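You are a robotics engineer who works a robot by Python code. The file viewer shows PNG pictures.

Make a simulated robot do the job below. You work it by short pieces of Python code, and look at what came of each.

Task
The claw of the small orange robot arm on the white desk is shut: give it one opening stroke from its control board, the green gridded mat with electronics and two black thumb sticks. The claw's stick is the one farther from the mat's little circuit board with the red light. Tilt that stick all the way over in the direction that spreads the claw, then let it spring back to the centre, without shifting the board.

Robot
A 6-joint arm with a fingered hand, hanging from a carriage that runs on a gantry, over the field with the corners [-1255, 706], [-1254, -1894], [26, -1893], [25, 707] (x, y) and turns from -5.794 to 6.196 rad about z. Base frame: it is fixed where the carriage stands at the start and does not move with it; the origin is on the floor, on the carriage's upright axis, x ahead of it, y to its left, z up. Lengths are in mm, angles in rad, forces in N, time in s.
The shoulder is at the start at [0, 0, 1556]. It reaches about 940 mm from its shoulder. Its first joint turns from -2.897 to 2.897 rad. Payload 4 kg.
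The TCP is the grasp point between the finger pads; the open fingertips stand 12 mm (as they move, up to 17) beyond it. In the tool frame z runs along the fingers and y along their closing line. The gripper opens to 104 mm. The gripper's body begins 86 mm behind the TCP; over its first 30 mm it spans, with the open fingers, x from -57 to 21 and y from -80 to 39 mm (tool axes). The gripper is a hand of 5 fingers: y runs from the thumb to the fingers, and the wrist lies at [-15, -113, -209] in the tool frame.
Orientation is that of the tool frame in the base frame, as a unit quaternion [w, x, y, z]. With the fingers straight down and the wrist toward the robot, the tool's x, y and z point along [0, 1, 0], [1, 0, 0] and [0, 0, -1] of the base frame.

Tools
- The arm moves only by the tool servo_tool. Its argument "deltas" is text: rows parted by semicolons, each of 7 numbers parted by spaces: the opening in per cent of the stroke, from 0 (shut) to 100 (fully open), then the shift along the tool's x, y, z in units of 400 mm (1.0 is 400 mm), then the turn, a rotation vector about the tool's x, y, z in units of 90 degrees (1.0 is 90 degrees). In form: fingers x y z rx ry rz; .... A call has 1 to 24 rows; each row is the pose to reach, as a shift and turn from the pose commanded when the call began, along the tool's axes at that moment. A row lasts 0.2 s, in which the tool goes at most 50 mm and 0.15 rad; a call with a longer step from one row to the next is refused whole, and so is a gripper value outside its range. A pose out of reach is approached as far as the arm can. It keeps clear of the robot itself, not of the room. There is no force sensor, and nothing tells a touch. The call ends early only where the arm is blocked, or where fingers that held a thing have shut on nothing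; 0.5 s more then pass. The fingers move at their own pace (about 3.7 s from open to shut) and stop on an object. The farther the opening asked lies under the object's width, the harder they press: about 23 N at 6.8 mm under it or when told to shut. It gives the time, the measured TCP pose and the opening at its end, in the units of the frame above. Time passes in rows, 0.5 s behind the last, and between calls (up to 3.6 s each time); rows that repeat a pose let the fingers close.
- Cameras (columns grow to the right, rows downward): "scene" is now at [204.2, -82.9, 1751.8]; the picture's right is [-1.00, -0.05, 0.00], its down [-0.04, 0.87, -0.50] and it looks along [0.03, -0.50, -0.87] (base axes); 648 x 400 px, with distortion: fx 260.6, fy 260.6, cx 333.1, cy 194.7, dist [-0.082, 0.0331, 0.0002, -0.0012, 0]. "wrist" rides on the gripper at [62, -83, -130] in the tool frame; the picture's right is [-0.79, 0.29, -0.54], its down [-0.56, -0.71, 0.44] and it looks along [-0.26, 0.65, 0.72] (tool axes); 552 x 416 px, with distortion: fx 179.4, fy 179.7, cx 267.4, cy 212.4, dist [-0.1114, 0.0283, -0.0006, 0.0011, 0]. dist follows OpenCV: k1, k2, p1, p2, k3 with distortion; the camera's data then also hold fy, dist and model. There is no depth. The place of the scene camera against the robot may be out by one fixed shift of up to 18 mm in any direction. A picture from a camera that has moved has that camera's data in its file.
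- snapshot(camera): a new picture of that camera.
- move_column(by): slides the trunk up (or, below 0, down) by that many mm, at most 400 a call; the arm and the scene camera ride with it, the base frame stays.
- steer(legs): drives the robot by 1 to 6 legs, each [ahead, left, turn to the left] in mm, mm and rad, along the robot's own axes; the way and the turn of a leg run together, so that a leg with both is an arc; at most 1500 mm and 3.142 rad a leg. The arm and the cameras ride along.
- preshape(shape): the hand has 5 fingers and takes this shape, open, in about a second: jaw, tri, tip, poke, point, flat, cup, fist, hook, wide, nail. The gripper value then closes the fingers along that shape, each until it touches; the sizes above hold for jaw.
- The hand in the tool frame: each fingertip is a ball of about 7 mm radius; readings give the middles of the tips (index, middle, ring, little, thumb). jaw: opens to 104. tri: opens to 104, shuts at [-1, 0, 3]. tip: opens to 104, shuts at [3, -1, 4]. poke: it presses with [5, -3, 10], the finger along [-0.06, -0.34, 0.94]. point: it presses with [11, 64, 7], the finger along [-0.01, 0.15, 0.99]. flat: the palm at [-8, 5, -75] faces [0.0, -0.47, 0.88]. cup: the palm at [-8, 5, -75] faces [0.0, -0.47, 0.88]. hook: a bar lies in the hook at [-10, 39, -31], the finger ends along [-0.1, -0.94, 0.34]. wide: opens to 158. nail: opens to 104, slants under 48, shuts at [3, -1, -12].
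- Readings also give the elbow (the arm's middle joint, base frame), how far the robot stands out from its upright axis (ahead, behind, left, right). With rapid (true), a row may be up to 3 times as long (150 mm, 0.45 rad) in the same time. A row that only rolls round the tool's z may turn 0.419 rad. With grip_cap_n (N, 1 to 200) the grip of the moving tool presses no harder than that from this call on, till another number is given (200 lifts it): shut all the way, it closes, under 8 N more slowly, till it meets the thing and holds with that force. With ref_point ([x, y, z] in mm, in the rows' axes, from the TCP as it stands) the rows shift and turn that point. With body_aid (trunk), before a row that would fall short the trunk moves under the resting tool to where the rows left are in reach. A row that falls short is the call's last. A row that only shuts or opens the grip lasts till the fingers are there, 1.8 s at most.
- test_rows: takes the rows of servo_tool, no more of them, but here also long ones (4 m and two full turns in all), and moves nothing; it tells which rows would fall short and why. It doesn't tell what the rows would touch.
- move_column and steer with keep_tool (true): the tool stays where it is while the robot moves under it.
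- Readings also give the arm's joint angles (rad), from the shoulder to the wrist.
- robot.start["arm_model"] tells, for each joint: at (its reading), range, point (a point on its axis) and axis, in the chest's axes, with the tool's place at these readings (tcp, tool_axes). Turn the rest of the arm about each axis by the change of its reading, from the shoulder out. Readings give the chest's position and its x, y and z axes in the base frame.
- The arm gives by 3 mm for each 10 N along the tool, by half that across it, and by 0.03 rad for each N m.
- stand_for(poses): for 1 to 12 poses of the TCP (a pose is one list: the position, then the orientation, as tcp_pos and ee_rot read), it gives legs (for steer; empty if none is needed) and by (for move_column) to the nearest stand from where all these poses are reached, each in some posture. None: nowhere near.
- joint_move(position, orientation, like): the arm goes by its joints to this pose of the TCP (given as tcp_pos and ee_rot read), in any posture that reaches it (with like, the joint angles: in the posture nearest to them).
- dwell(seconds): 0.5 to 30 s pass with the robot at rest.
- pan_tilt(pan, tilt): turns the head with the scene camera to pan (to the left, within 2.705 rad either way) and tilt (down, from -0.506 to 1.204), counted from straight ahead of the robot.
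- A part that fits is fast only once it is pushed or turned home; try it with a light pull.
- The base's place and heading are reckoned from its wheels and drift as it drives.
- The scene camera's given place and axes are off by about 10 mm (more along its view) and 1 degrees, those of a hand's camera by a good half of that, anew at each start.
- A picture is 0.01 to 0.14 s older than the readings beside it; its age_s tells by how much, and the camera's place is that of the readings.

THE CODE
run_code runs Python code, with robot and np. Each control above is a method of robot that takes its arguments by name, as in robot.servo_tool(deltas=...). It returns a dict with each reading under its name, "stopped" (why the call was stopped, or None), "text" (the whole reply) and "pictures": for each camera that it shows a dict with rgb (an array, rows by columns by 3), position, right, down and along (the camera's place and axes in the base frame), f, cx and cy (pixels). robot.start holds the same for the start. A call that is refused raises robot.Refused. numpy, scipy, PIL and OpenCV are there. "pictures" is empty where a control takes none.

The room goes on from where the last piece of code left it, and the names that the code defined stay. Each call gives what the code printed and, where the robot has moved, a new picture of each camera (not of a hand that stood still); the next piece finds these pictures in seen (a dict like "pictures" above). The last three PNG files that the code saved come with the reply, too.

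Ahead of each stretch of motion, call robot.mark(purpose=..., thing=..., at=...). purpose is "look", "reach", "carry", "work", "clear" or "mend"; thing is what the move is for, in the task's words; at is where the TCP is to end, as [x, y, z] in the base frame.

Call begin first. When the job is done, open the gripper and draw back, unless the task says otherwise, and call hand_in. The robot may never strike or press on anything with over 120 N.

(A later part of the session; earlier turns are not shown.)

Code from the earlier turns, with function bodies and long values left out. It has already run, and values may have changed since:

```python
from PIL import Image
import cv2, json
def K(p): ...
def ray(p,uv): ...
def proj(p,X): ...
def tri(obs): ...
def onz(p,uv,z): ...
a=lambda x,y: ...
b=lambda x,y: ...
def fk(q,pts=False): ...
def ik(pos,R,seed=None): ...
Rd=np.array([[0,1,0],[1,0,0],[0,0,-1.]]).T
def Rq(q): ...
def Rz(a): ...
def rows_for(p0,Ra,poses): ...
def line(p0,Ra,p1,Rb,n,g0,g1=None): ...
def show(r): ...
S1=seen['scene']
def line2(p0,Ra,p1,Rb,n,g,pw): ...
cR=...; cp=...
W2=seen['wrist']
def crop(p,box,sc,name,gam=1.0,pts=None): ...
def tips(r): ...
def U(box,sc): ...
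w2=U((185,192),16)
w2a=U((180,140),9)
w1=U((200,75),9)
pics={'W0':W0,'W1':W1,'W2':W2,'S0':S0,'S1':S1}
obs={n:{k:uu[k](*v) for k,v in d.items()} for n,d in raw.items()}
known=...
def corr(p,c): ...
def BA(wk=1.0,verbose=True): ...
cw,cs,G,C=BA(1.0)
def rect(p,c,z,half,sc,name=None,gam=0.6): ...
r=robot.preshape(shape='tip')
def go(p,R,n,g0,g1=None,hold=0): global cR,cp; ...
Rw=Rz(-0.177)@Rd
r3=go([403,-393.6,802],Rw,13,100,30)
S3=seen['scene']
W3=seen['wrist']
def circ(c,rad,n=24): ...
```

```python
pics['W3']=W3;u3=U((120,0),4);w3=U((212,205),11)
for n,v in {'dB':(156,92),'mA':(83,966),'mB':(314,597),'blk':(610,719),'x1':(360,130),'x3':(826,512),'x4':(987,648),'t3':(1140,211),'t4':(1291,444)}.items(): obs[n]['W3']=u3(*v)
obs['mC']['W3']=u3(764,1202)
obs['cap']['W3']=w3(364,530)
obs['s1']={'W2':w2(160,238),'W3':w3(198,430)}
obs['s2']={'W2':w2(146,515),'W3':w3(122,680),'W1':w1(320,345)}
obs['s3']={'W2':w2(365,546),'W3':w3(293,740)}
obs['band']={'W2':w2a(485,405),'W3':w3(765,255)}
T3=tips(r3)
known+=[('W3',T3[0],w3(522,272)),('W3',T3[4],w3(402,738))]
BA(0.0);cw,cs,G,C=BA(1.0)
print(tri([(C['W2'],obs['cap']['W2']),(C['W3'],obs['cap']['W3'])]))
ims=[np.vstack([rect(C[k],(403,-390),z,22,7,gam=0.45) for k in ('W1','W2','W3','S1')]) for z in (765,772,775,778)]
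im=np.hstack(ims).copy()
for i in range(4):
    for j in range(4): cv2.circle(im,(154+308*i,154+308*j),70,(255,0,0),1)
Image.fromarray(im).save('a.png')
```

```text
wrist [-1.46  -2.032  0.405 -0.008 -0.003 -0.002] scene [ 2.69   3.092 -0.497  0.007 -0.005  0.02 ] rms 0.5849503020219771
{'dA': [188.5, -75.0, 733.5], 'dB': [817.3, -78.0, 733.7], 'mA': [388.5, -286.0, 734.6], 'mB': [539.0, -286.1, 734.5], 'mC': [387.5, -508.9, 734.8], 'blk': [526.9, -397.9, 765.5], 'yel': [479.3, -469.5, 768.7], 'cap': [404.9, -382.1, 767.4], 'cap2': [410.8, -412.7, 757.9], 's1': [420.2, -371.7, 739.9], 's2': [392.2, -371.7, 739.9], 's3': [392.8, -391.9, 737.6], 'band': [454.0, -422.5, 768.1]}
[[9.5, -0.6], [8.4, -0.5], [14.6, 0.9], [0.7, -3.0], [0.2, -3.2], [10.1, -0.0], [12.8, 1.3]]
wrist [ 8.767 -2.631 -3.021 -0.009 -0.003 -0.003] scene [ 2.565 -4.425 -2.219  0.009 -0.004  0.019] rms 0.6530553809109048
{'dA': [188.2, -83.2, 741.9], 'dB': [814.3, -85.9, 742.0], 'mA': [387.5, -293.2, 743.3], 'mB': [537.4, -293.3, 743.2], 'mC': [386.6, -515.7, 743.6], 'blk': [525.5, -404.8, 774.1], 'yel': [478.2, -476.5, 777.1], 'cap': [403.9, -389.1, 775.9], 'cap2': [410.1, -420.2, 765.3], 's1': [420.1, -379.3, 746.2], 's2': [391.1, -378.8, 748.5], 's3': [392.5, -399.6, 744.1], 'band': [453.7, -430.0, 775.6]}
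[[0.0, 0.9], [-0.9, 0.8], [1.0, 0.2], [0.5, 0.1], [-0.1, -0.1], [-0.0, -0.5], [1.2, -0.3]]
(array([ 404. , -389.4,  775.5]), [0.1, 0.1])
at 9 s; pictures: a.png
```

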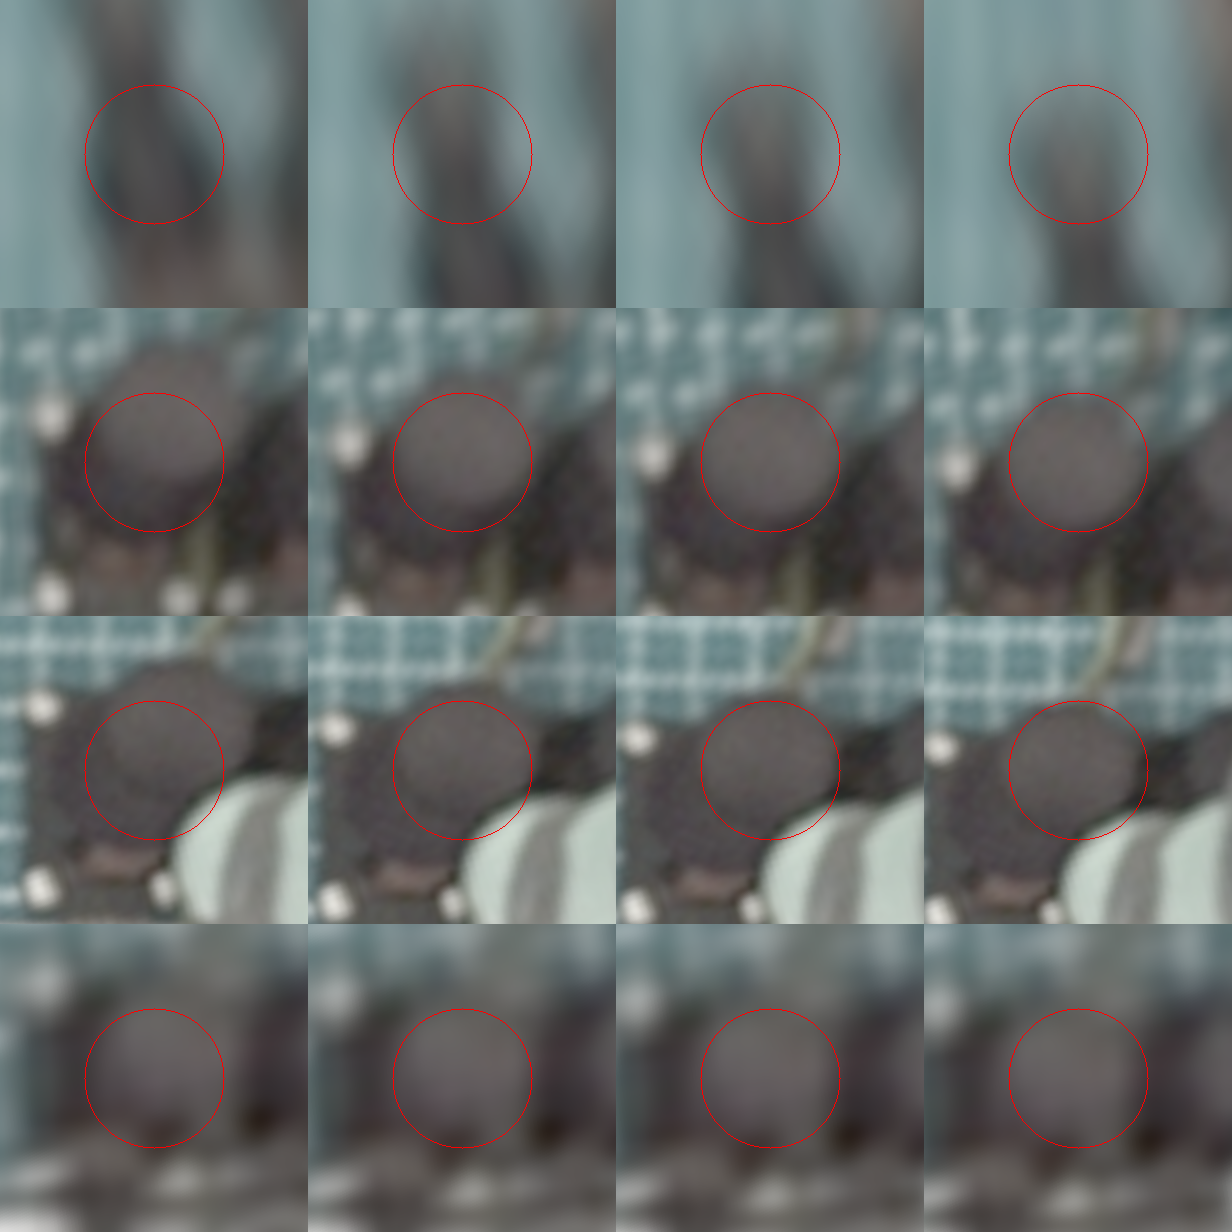

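```python
ws=[tri([(C['W2'],w2(470,775)),(C['W3'],w3(335,975))]),tri([(C['W2'],w2(365,680)),(C['W3'],w3(268,862))]),tri([(C['W2'],w2(258,652)),(C['W3'],w3(185,822))]),tri([(C['W2'],w2(310,815)),(C['W3'],w3(200,1003))])]
print(ws)
if max(w[0][2] for w in ws)<763:
    robot.mark(purpose='reach',thing="the claw's thumb stick",at=[404.8,-394.2,777.5])
    r4=go([404.8,-394.2,777.5],Rw,5,30)
```

```text
[(array([ 370.4, -408.9,  746.6]), [0.1, 0.1]), (array([ 379.7, -400.2,  743.5]), [0.2, 0.2]), (array([ 380.7, -390. ,  745. ]), [0.1, 0.1]), (array([ 363. , -392.7,  754.2]), [0.2, 0.2])]
{'time_s': 10.6, 'stopped': None, 'tcp_pos': [403.4, -393.5, 777.5], 'ee_rot': [-0.003, 0.767, 0.642, 0.0], 'grip_width': 31.3, 'shape': 'tip', 'fingertips': [[6.8, 21.7, 4.0], [-9.5, -4.4, -46.6], [-26.0, -7.2, -55.1], [-42.0, -9.6, -61.9], [0.3, -24.0, 3.5]], 'joint angles': [1.037, 0.428, 0.0, 0.958, -0.71, -0.798, -0.197], 'chest position': [0.2, -0.4, 1406.6]}
tips [[425.9, -390.6, 773.4], [379.8, -389.0, 774.1]]
at 11 s; pictures: scene, wrist
```

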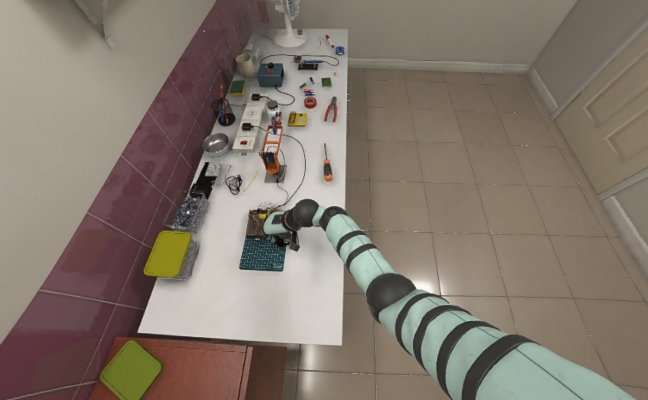

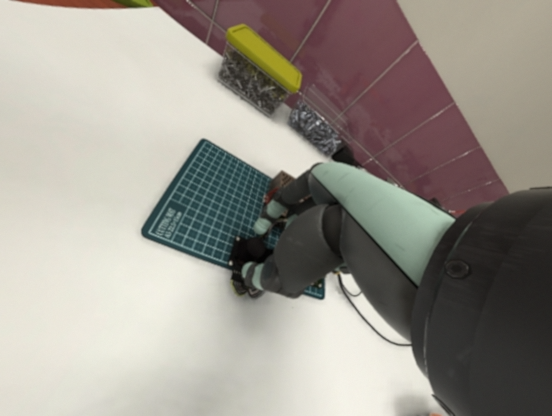

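```python
S4=seen['scene'];W4=seen['wrist']
CAP=np.array([404.3,-389.5,775.5])
def gray(im): return cv2.cvtColor(im,cv2.COLOR_RGB2GRAY).astype(np.float32)
def ecc(a,b,mode=cv2.MOTION_TRANSLATION,init=(0,0)):
    M=np.array([[1,0,init[0]],[0,1,init[1]]],np.float32)
    cc,M=cv2.findTransformECC(gray(a),gray(b),M,mode,(3,200,1e-6),None,3);return cc,M
def matshift(W,ref=None):
    ref=W4 if ref is None else ref
    A=rect(corr(ref,cw),(415,-325),743.4,42,3,gam=1);B=rect(corr(W,cw),(415,-325),743.4,42,3,gam=1)
    cc,M=ecc(A,B,cv2.MOTION_EUCLIDEAN);c=np.array([126,126,1.]);d=(M@c-c[:2])/3
    return np.array([-d[1],-d[0]]),np.degrees(np.arctan2(M[1,0],M[0,0])),cc
def sceneshift(S):
    cc,M=ecc(S4['rgb'][252:278,232:292],S['rgb'][252:278,232:292]);cc2,M2=ecc(S4['rgb'][225:290,135:205],S['rgb'][225:290,135:205])
    return (M[:,2]-M2[:,2])*3.3*np.array([-1,1])
def report(r,W,S):
    d,a_,cc=matshift(W);print('mat by wrist',d,round(a_,2),round(cc,3),'by scene',sceneshift(S))
    Wc=corr(W,cw);ims=[]
    for p,dd in((corr(W4,cw),np.zeros(2)),(Wc,d)):
        im=rect(p,CAP[:2]+dd,CAP[2],35,9,gam=0.45).copy()
        for an in np.linspace(0,2*np.pi,24,endpoint=False): cv2.circle(im,(int(315+85.5*np.cos(an)),int(315+85.5*np.sin(an))),1,(255,0,0),-1)
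        ims.append(im)
    Image.fromarray(np.hstack(ims)).save('a.png')
    Image.fromarray(np.hstack([crop(S4,(252,98,302,188),10,None),crop(S,(252,98,302,188),10,None)])).save('b.png')
    crop(Wc,(215,205,295,300),11,'c.png',0.5,tips(r)[[0,4]])
report(r4,W4,S4);print(matshift(W3),matshift(W2))
```

```text
mat by wrist [ 0. -0.] 0.0 1.0 by scene [-0.  0.]
(array([ 2.078, -0.128]), np.float32(0.028843474), 0.9963188919611773) (array([-0.144, -0.252]), np.float32(0.08583816), 0.9830135595682404)
at 11 s; pictures: a.png, b.png, c.png
```

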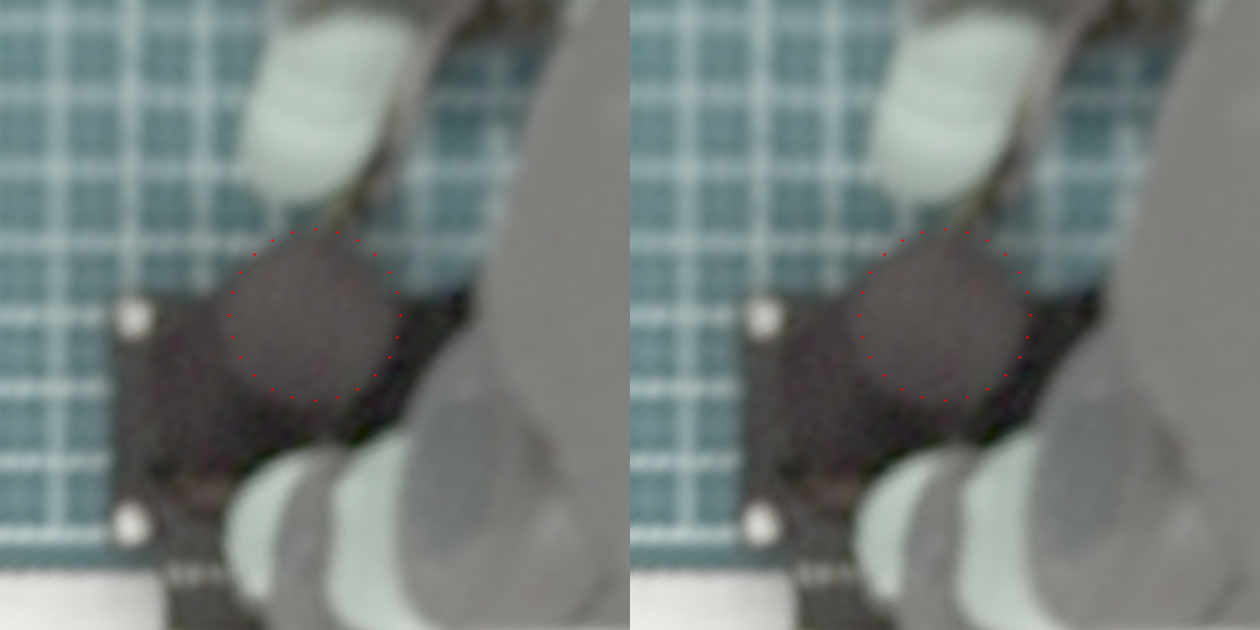

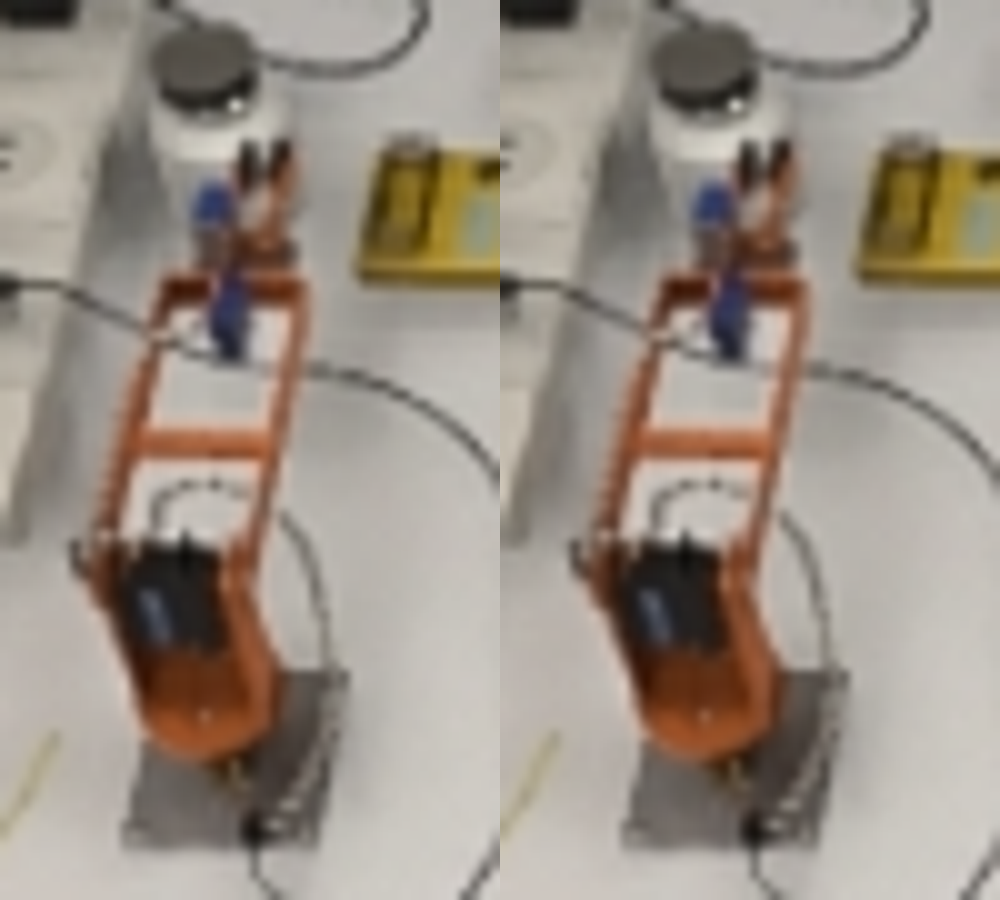

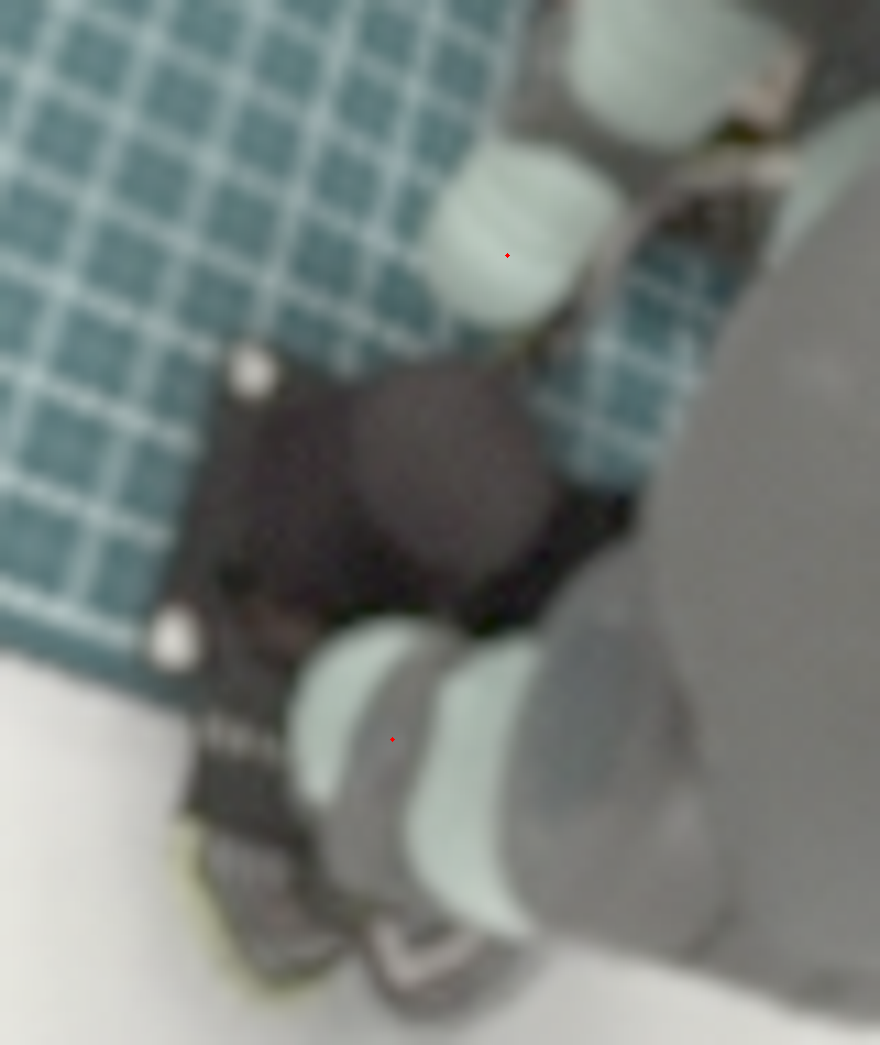

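```python
P0=cp.copy()
robot.mark(purpose='work',thing="the claw's thumb stick",at=(P0+[9.5,0,0.7]).tolist())
r5=go(P0+[9.5,0,0.7],Rw,5,30)
def snap():
    return robot.snapshot(camera='wrist')['pictures']['wrist'],robot.snapshot(camera='scene')['pictures']['scene']
W5,S5=snap();report(r5,W5,S5)
```

```text
{'time_s': 12.0, 'stopped': None, 'tcp_pos': [413.7, -394.3, 779.1], 'ee_rot': [-0.003, 0.767, 0.642, 0.0], 'grip_width': 31.3, 'shape': 'tip', 'fingertips': [[6.8, 21.7, 4.0], [-9.5, -4.4, -46.6], [-26.0, -7.2, -55.1], [-42.0, -9.6, -61.9], [0.3, -24.0, 3.5]], 'joint angles': [1.018, 0.445, 0.0, 0.932, -0.689, -0.789, -0.201], 'chest position': [0.1, -0.4, 1406.6]}
tips [[436.2, -391.4, 775.0], [390.1, -389.8, 775.7]]
mat by wrist [ 0.073 -0.274] 0.1 0.998 by scene [ 0.109 -0.016]
at 12 s; pictures: scene, wrist, a.png, b.png, c.png
```

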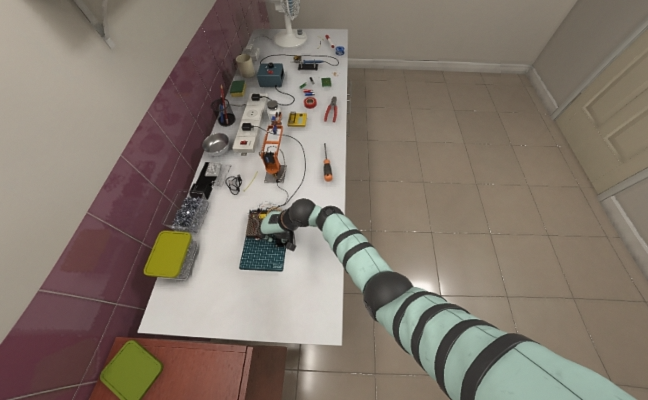

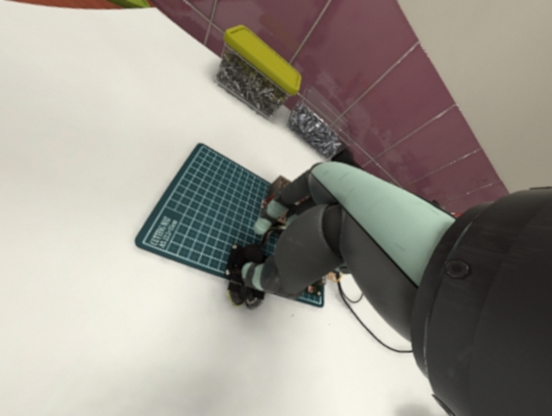

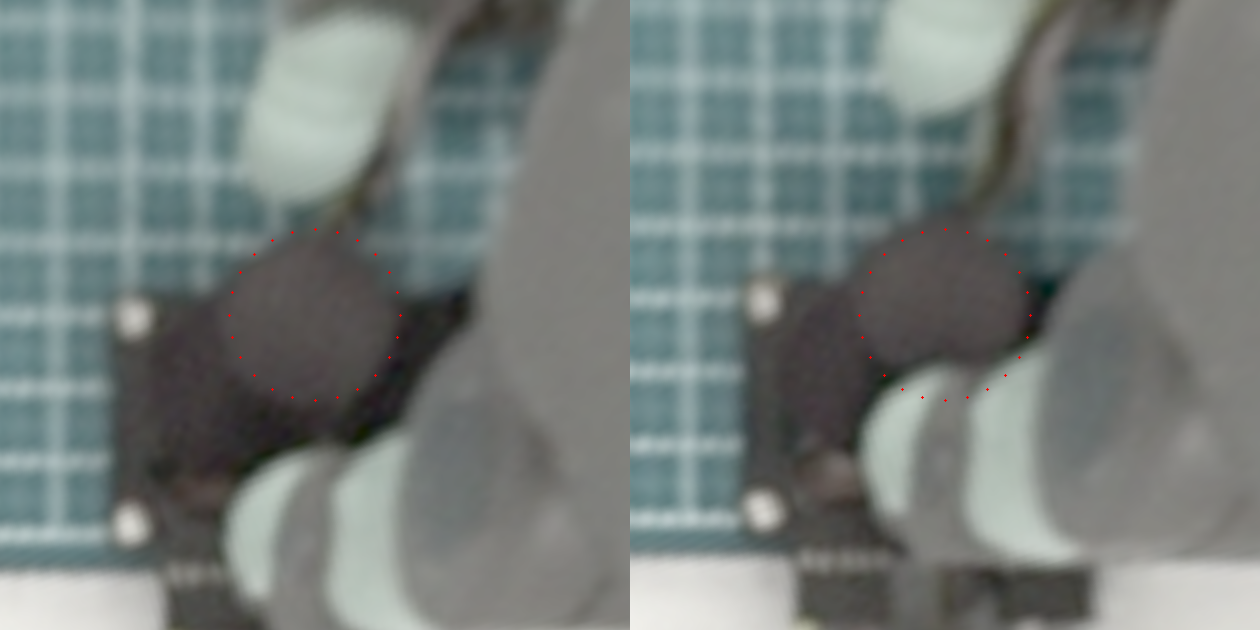

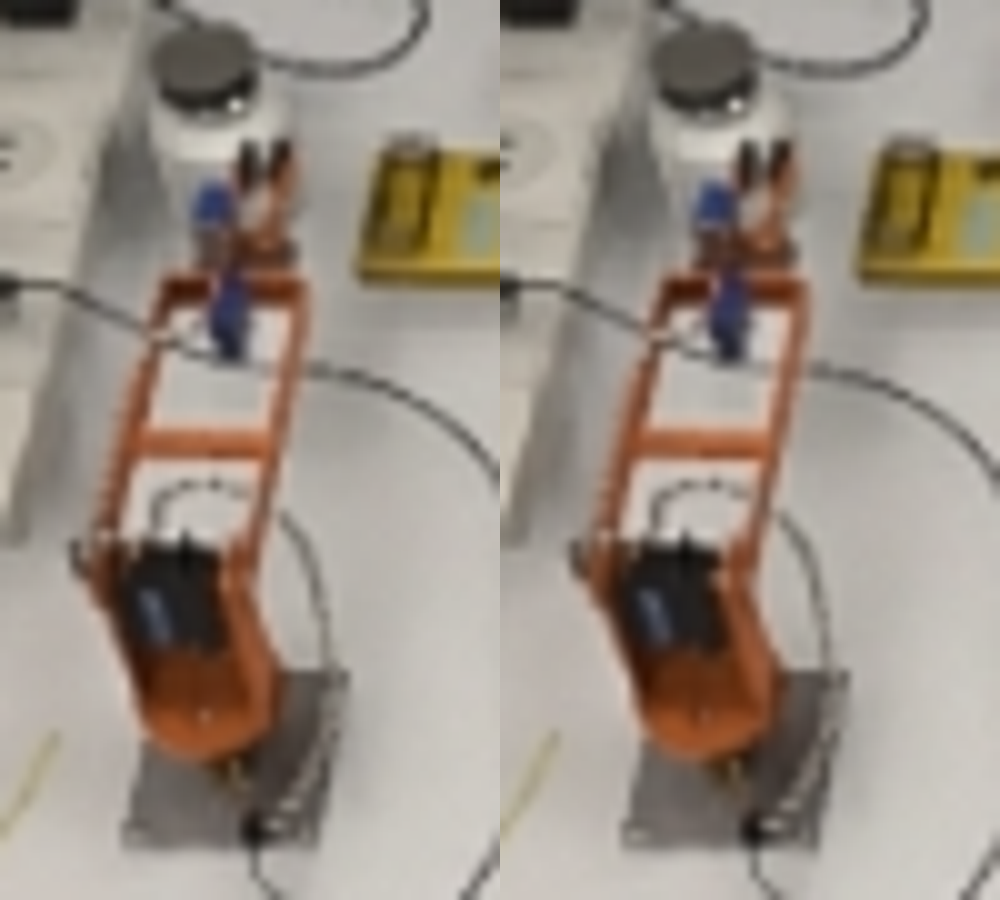

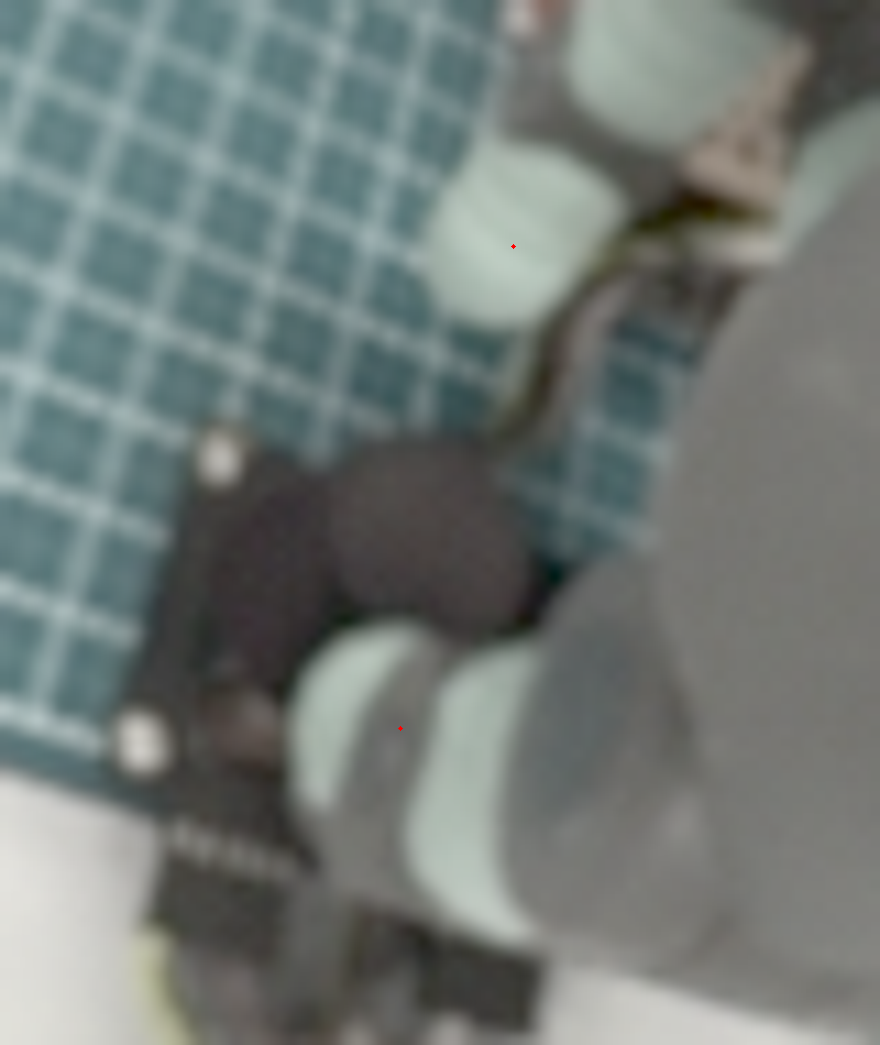

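```python
def claw(Ss,name='b.png'):
    Image.fromarray(np.hstack([crop(S,(264,104,292,130),14,None) for S in Ss])).save(name)
    for S in Ss:
        g=gray(S['rgb']);g=g/g[150:200,310:320].mean()*200;print(g[113:116,270:287].mean(0).round().astype(int))
claw([S3,S4,S5])
```

```text
[167 172 178 182 183 132  42  69 107  52  65 122 156 161 164 167 170]
[159 166 170 174 175 127  41  67 104  51  64 116 148 153 157 159 162]
[161 168 171 176 178 123  42  73 107  50  63 119 150 154 157 158 161]
at 12 s; pictures: b.png
```

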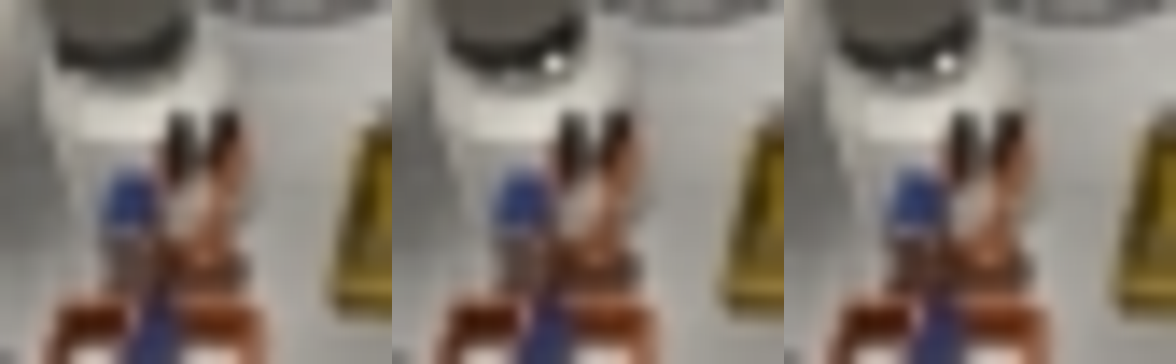

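```python
robot.mark(purpose='work',thing="the claw's thumb stick",at=(P0+[12.3,0,1.4]).tolist())
r6=go(P0+[12.3,0,1.4],Rw,3,30)
W6,S6=snap();report(r6,W6,S6);claw([S4,S5,S6])
```

```text
{'time_s': 13.2, 'stopped': None, 'tcp_pos': [416.7, -395.4, 779.4], 'ee_rot': [-0.003, 0.767, 0.642, 0.0], 'grip_width': 31.2, 'shape': 'tip', 'fingertips': [[6.8, 21.7, 4.0], [-9.5, -4.4, -46.6], [-26.0, -7.2, -55.1], [-42.0, -9.6, -61.9], [0.3, -24.0, 3.5]], 'joint angles': [1.012, 0.452, 0.0, 0.923, -0.684, -0.785, -0.202], 'chest position': [0.2, -0.6, 1406.7]}
tips [[439.2, -392.5, 775.3], [393.1, -390.9, 776.0]]
mat by wrist [2.076 1.36 ] 0.06 0.997 by scene [ 0.058 -0.065]
[159 166 170 174 175 127  41  67 104  51  64 116 148 153 157 159 162]
[161 168 171 176 178 123  42  73 107  50  63 119 150 154 157 158 161]
[162 167 172 177 178 122  54  91 147  73  45 116 150 153 155 158 160]
at 13 s; pictures: scene, wrist, a.png, c.png, b.png
```

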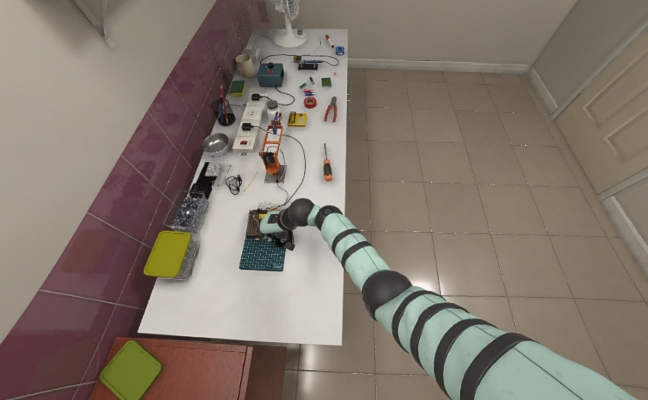

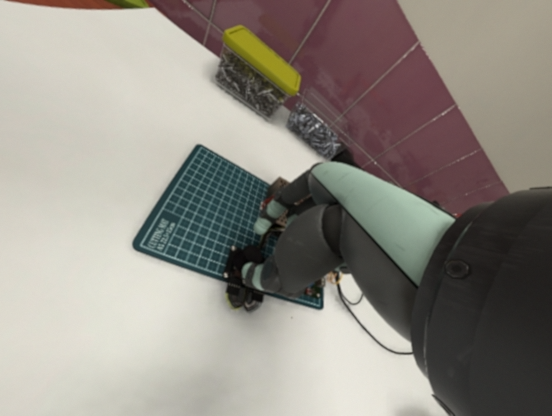

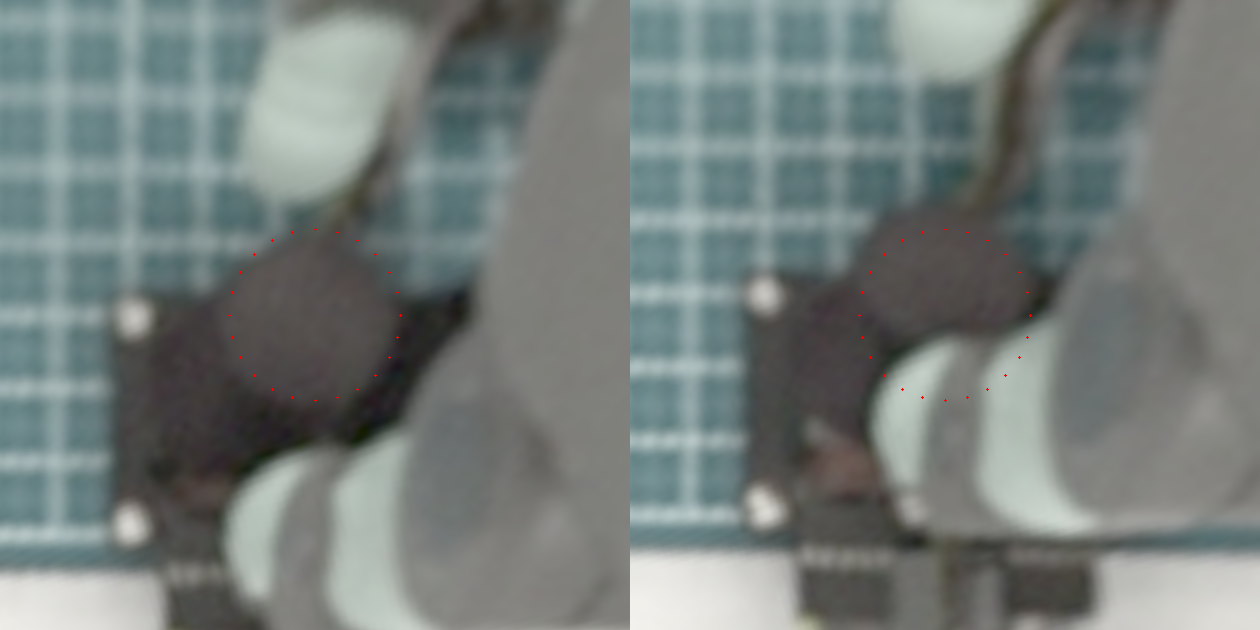

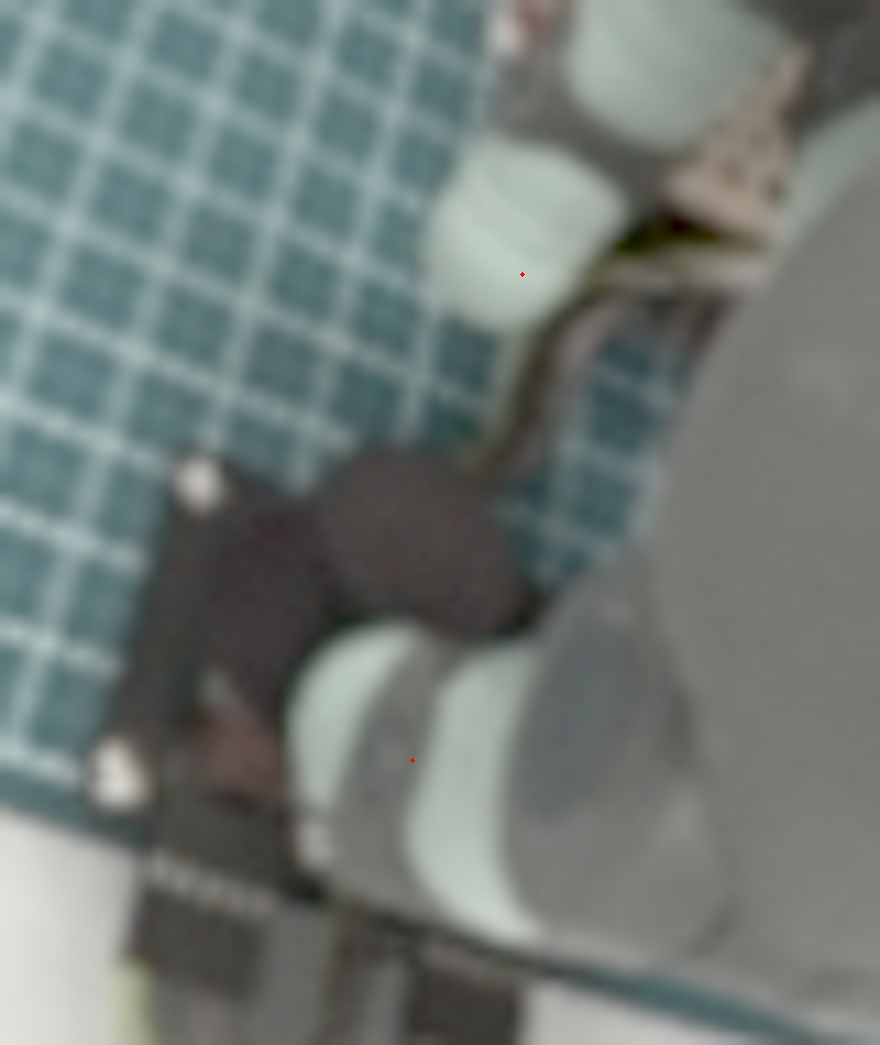

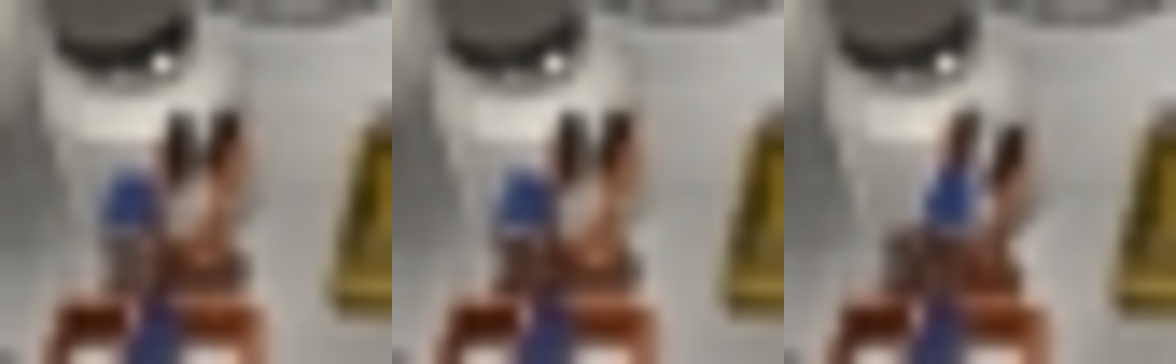

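```python
S6b=seen['scene']
robot.mark(purpose='mend',thing="the claw's thumb stick",at=P0.tolist())
r7=go(P0,Rw,1,30)
W7,S7=snap();report(r7,W7,S7);claw([S4,S6,S6b,S7])
```

```text
{'time_s': 14.0, 'stopped': None, 'tcp_pos': [404.7, -393.5, 776.8], 'ee_rot': [-0.002, 0.767, 0.642, 0.001], 'grip_width': 30.7, 'shape': 'tip', 'fingertips': [[6.8, 21.7, 4.0], [-9.5, -4.4, -46.6], [-26.0, -7.2, -55.1], [-42.0, -9.6, -61.9], [-0.3, -23.3, 3.4]], 'joint angles': [1.037, 0.428, 0.0, 0.956, -0.709, -0.794, -0.199], 'chest position': [0.3, -0.5, 1406.6]}
tips [[427.3, -390.6, 772.8], [381.7, -389.7, 773.4]]
mat by wrist [-0.175 -1.366] 0.06 0.997 by scene [0.179 0.273]
[159 166 170 174 175 127  41  67 104  51  64 116 148 153 157 159 162]
[162 167 172 177 178 122  54  91 147  73  45 116 150 153 155 158 160]
[162 167 171 177 178 121  54  91 144  73  44 116 151 154 156 158 158]
[159 164 169 173 174 144  74  65 122  75  43 102 149 152 154 157 160]
at 14 s; pictures: scene, wrist, a.png, c.png, b.png
```

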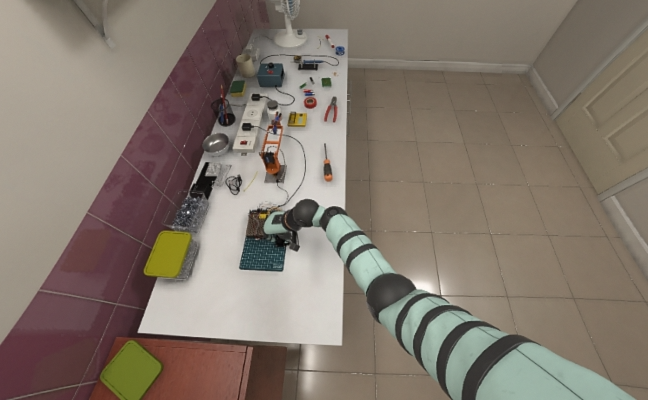

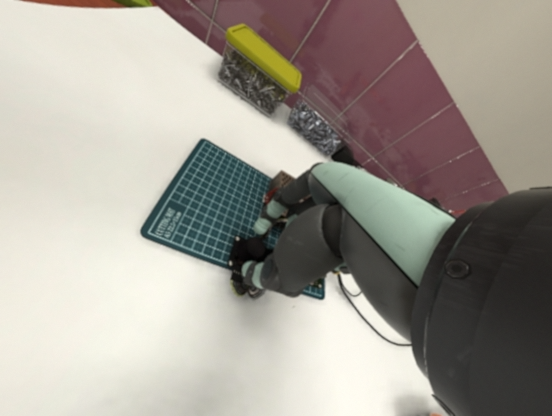

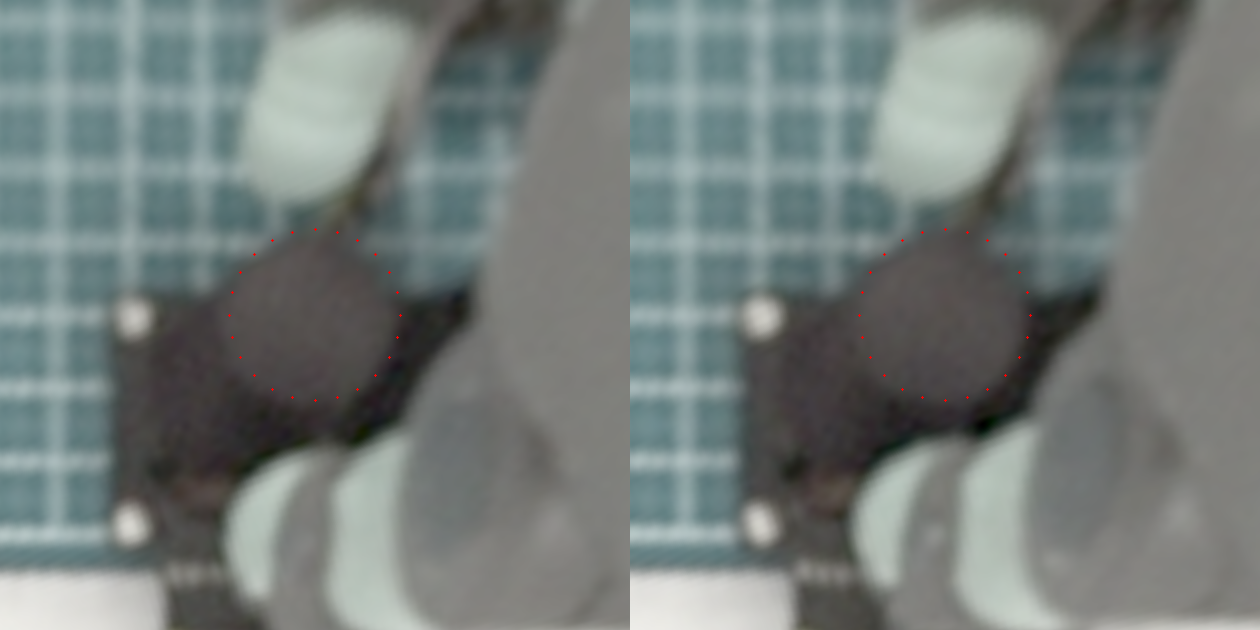

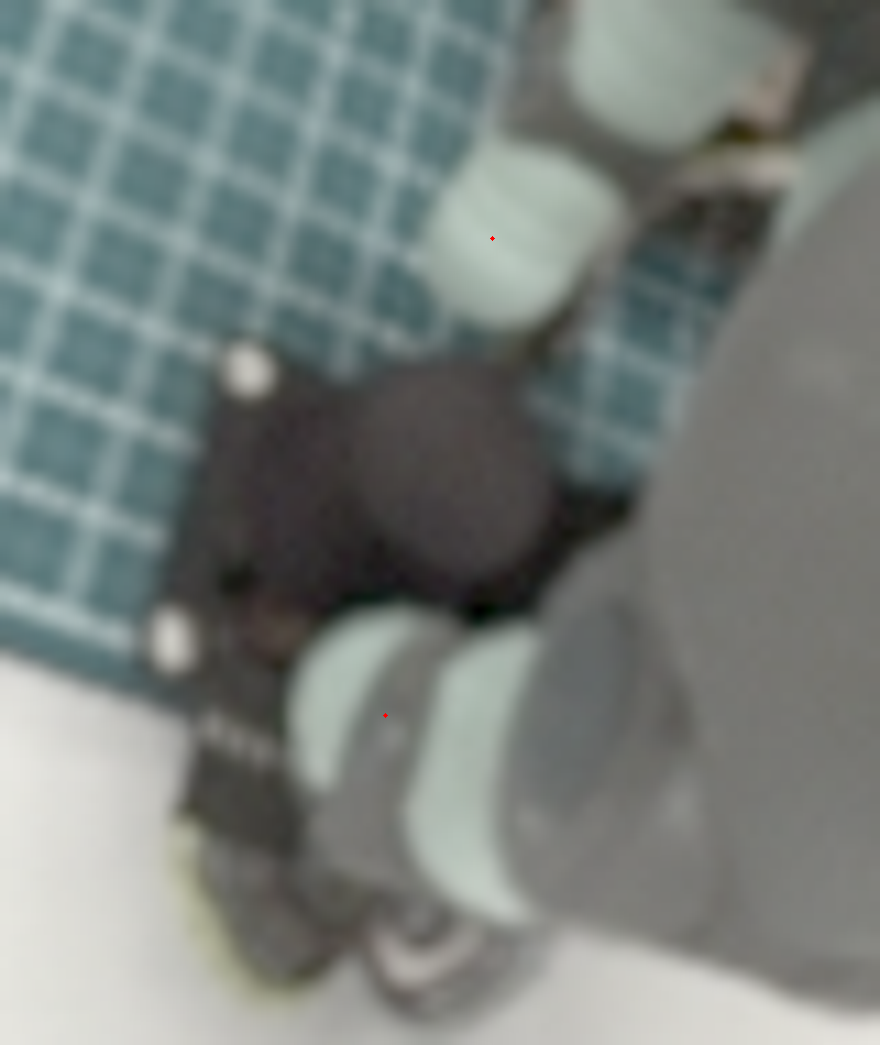

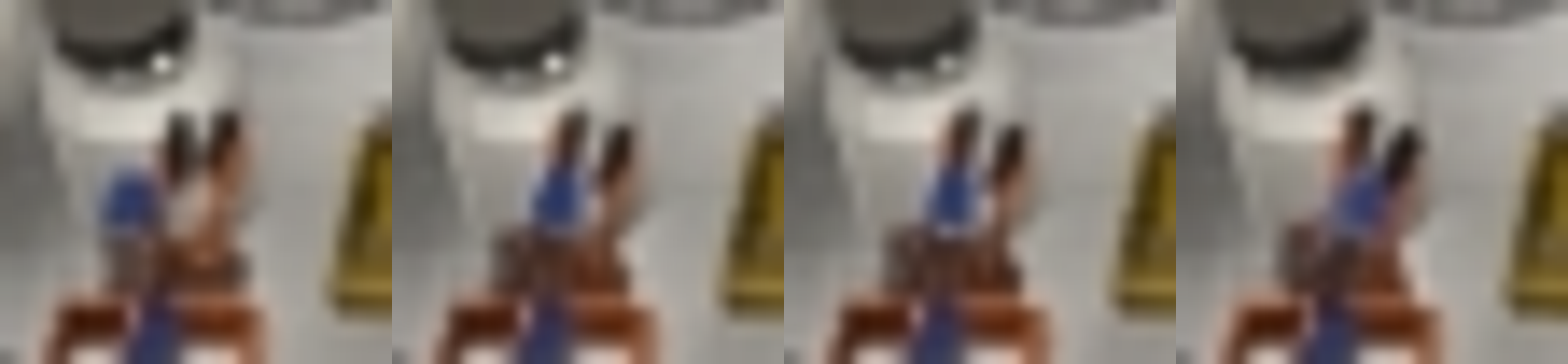

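```python
def blue(S):
    A=S['rgb'][113:123,268:286].astype(float);w=np.clip(A[...,2]-A[...,0]-8,0,None)
    yy,xx=np.mgrid[113:123,268:286];return round((w*xx).sum()/w.sum(),2),round((w*yy).sum()/w.sum(),2)
def path(offs,g,**kw):
    global cp
    L=[(g,P0+np.array(o,float),Rw) for o in offs]
    r=robot.servo_tool(deltas=rows_for(cp,cR,L),**kw);cp=L[-1][1];show(r);print('tips',tips(r)[[0,4]].round(1).tolist());return r
S7b=seen['scene']
robot.mark(purpose='mend',thing="the claw's thumb stick",at=P0.tolist())
r8=path([(-7.5,0,.5)]+[(-11.3,0,1.4)]*5+[(-6,0,.3),(0,0,0)],30)
W8,S8=snap();report(r8,W8,S8);claw([S4,S7b,S8]);print([blue(S) for S in (S1,S3,S4,S5,S6,S7,S7b,S8)])
```

```text
{'time_s': 16.0, 'stopped': None, 'tcp_pos': [404.4, -393.1, 776.7], 'ee_rot': [-0.003, 0.767, 0.642, 0.0], 'grip_width': 31.0, 'shape': 'tip', 'fingertips': [[6.8, 21.7, 4.0], [-9.5, -4.4, -46.6], [-26.0, -7.2, -55.1], [-42.0, -9.6, -61.9], [-0.3, -23.3, 3.4]], 'joint angles': [1.035, 0.428, 0.0, 0.956, -0.709, -0.796, -0.199], 'chest position': [0.2, -0.5, 1406.6]}
tips [[426.9, -390.2, 772.6], [381.4, -389.3, 773.4]]
mat by wrist [-0.258 -1.352] 0.07 1.0 by scene [0.194 0.068]
[159 166 170 174 175 127  41  67 104  51  64 116 148 153 157 159 162]
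[159 164 169 173 173 144  74  65 123  76  42 102 148 152 155 158 161]
[159 164 170 175 169 130  52  98 160  75  45 125 149 151 155 159 160]
[(np.float64(272.49), np.float64(117.78)), (np.float64(272.49), np.float64(117.82)), (np.float64(272.54), np.float64(117.8)), (np.float64(272.75), np.float64(117.8)), (np.float64(275.4), np.float64(117.71)), (np.float64(276.7), np.float64(117.93)), (np.float64(276.72), np.float64(117.92)), (np.float64(274.69), np.float64(117.73))]
at 16 s; pictures: scene, wrist, a.png, c.png, b.png
```

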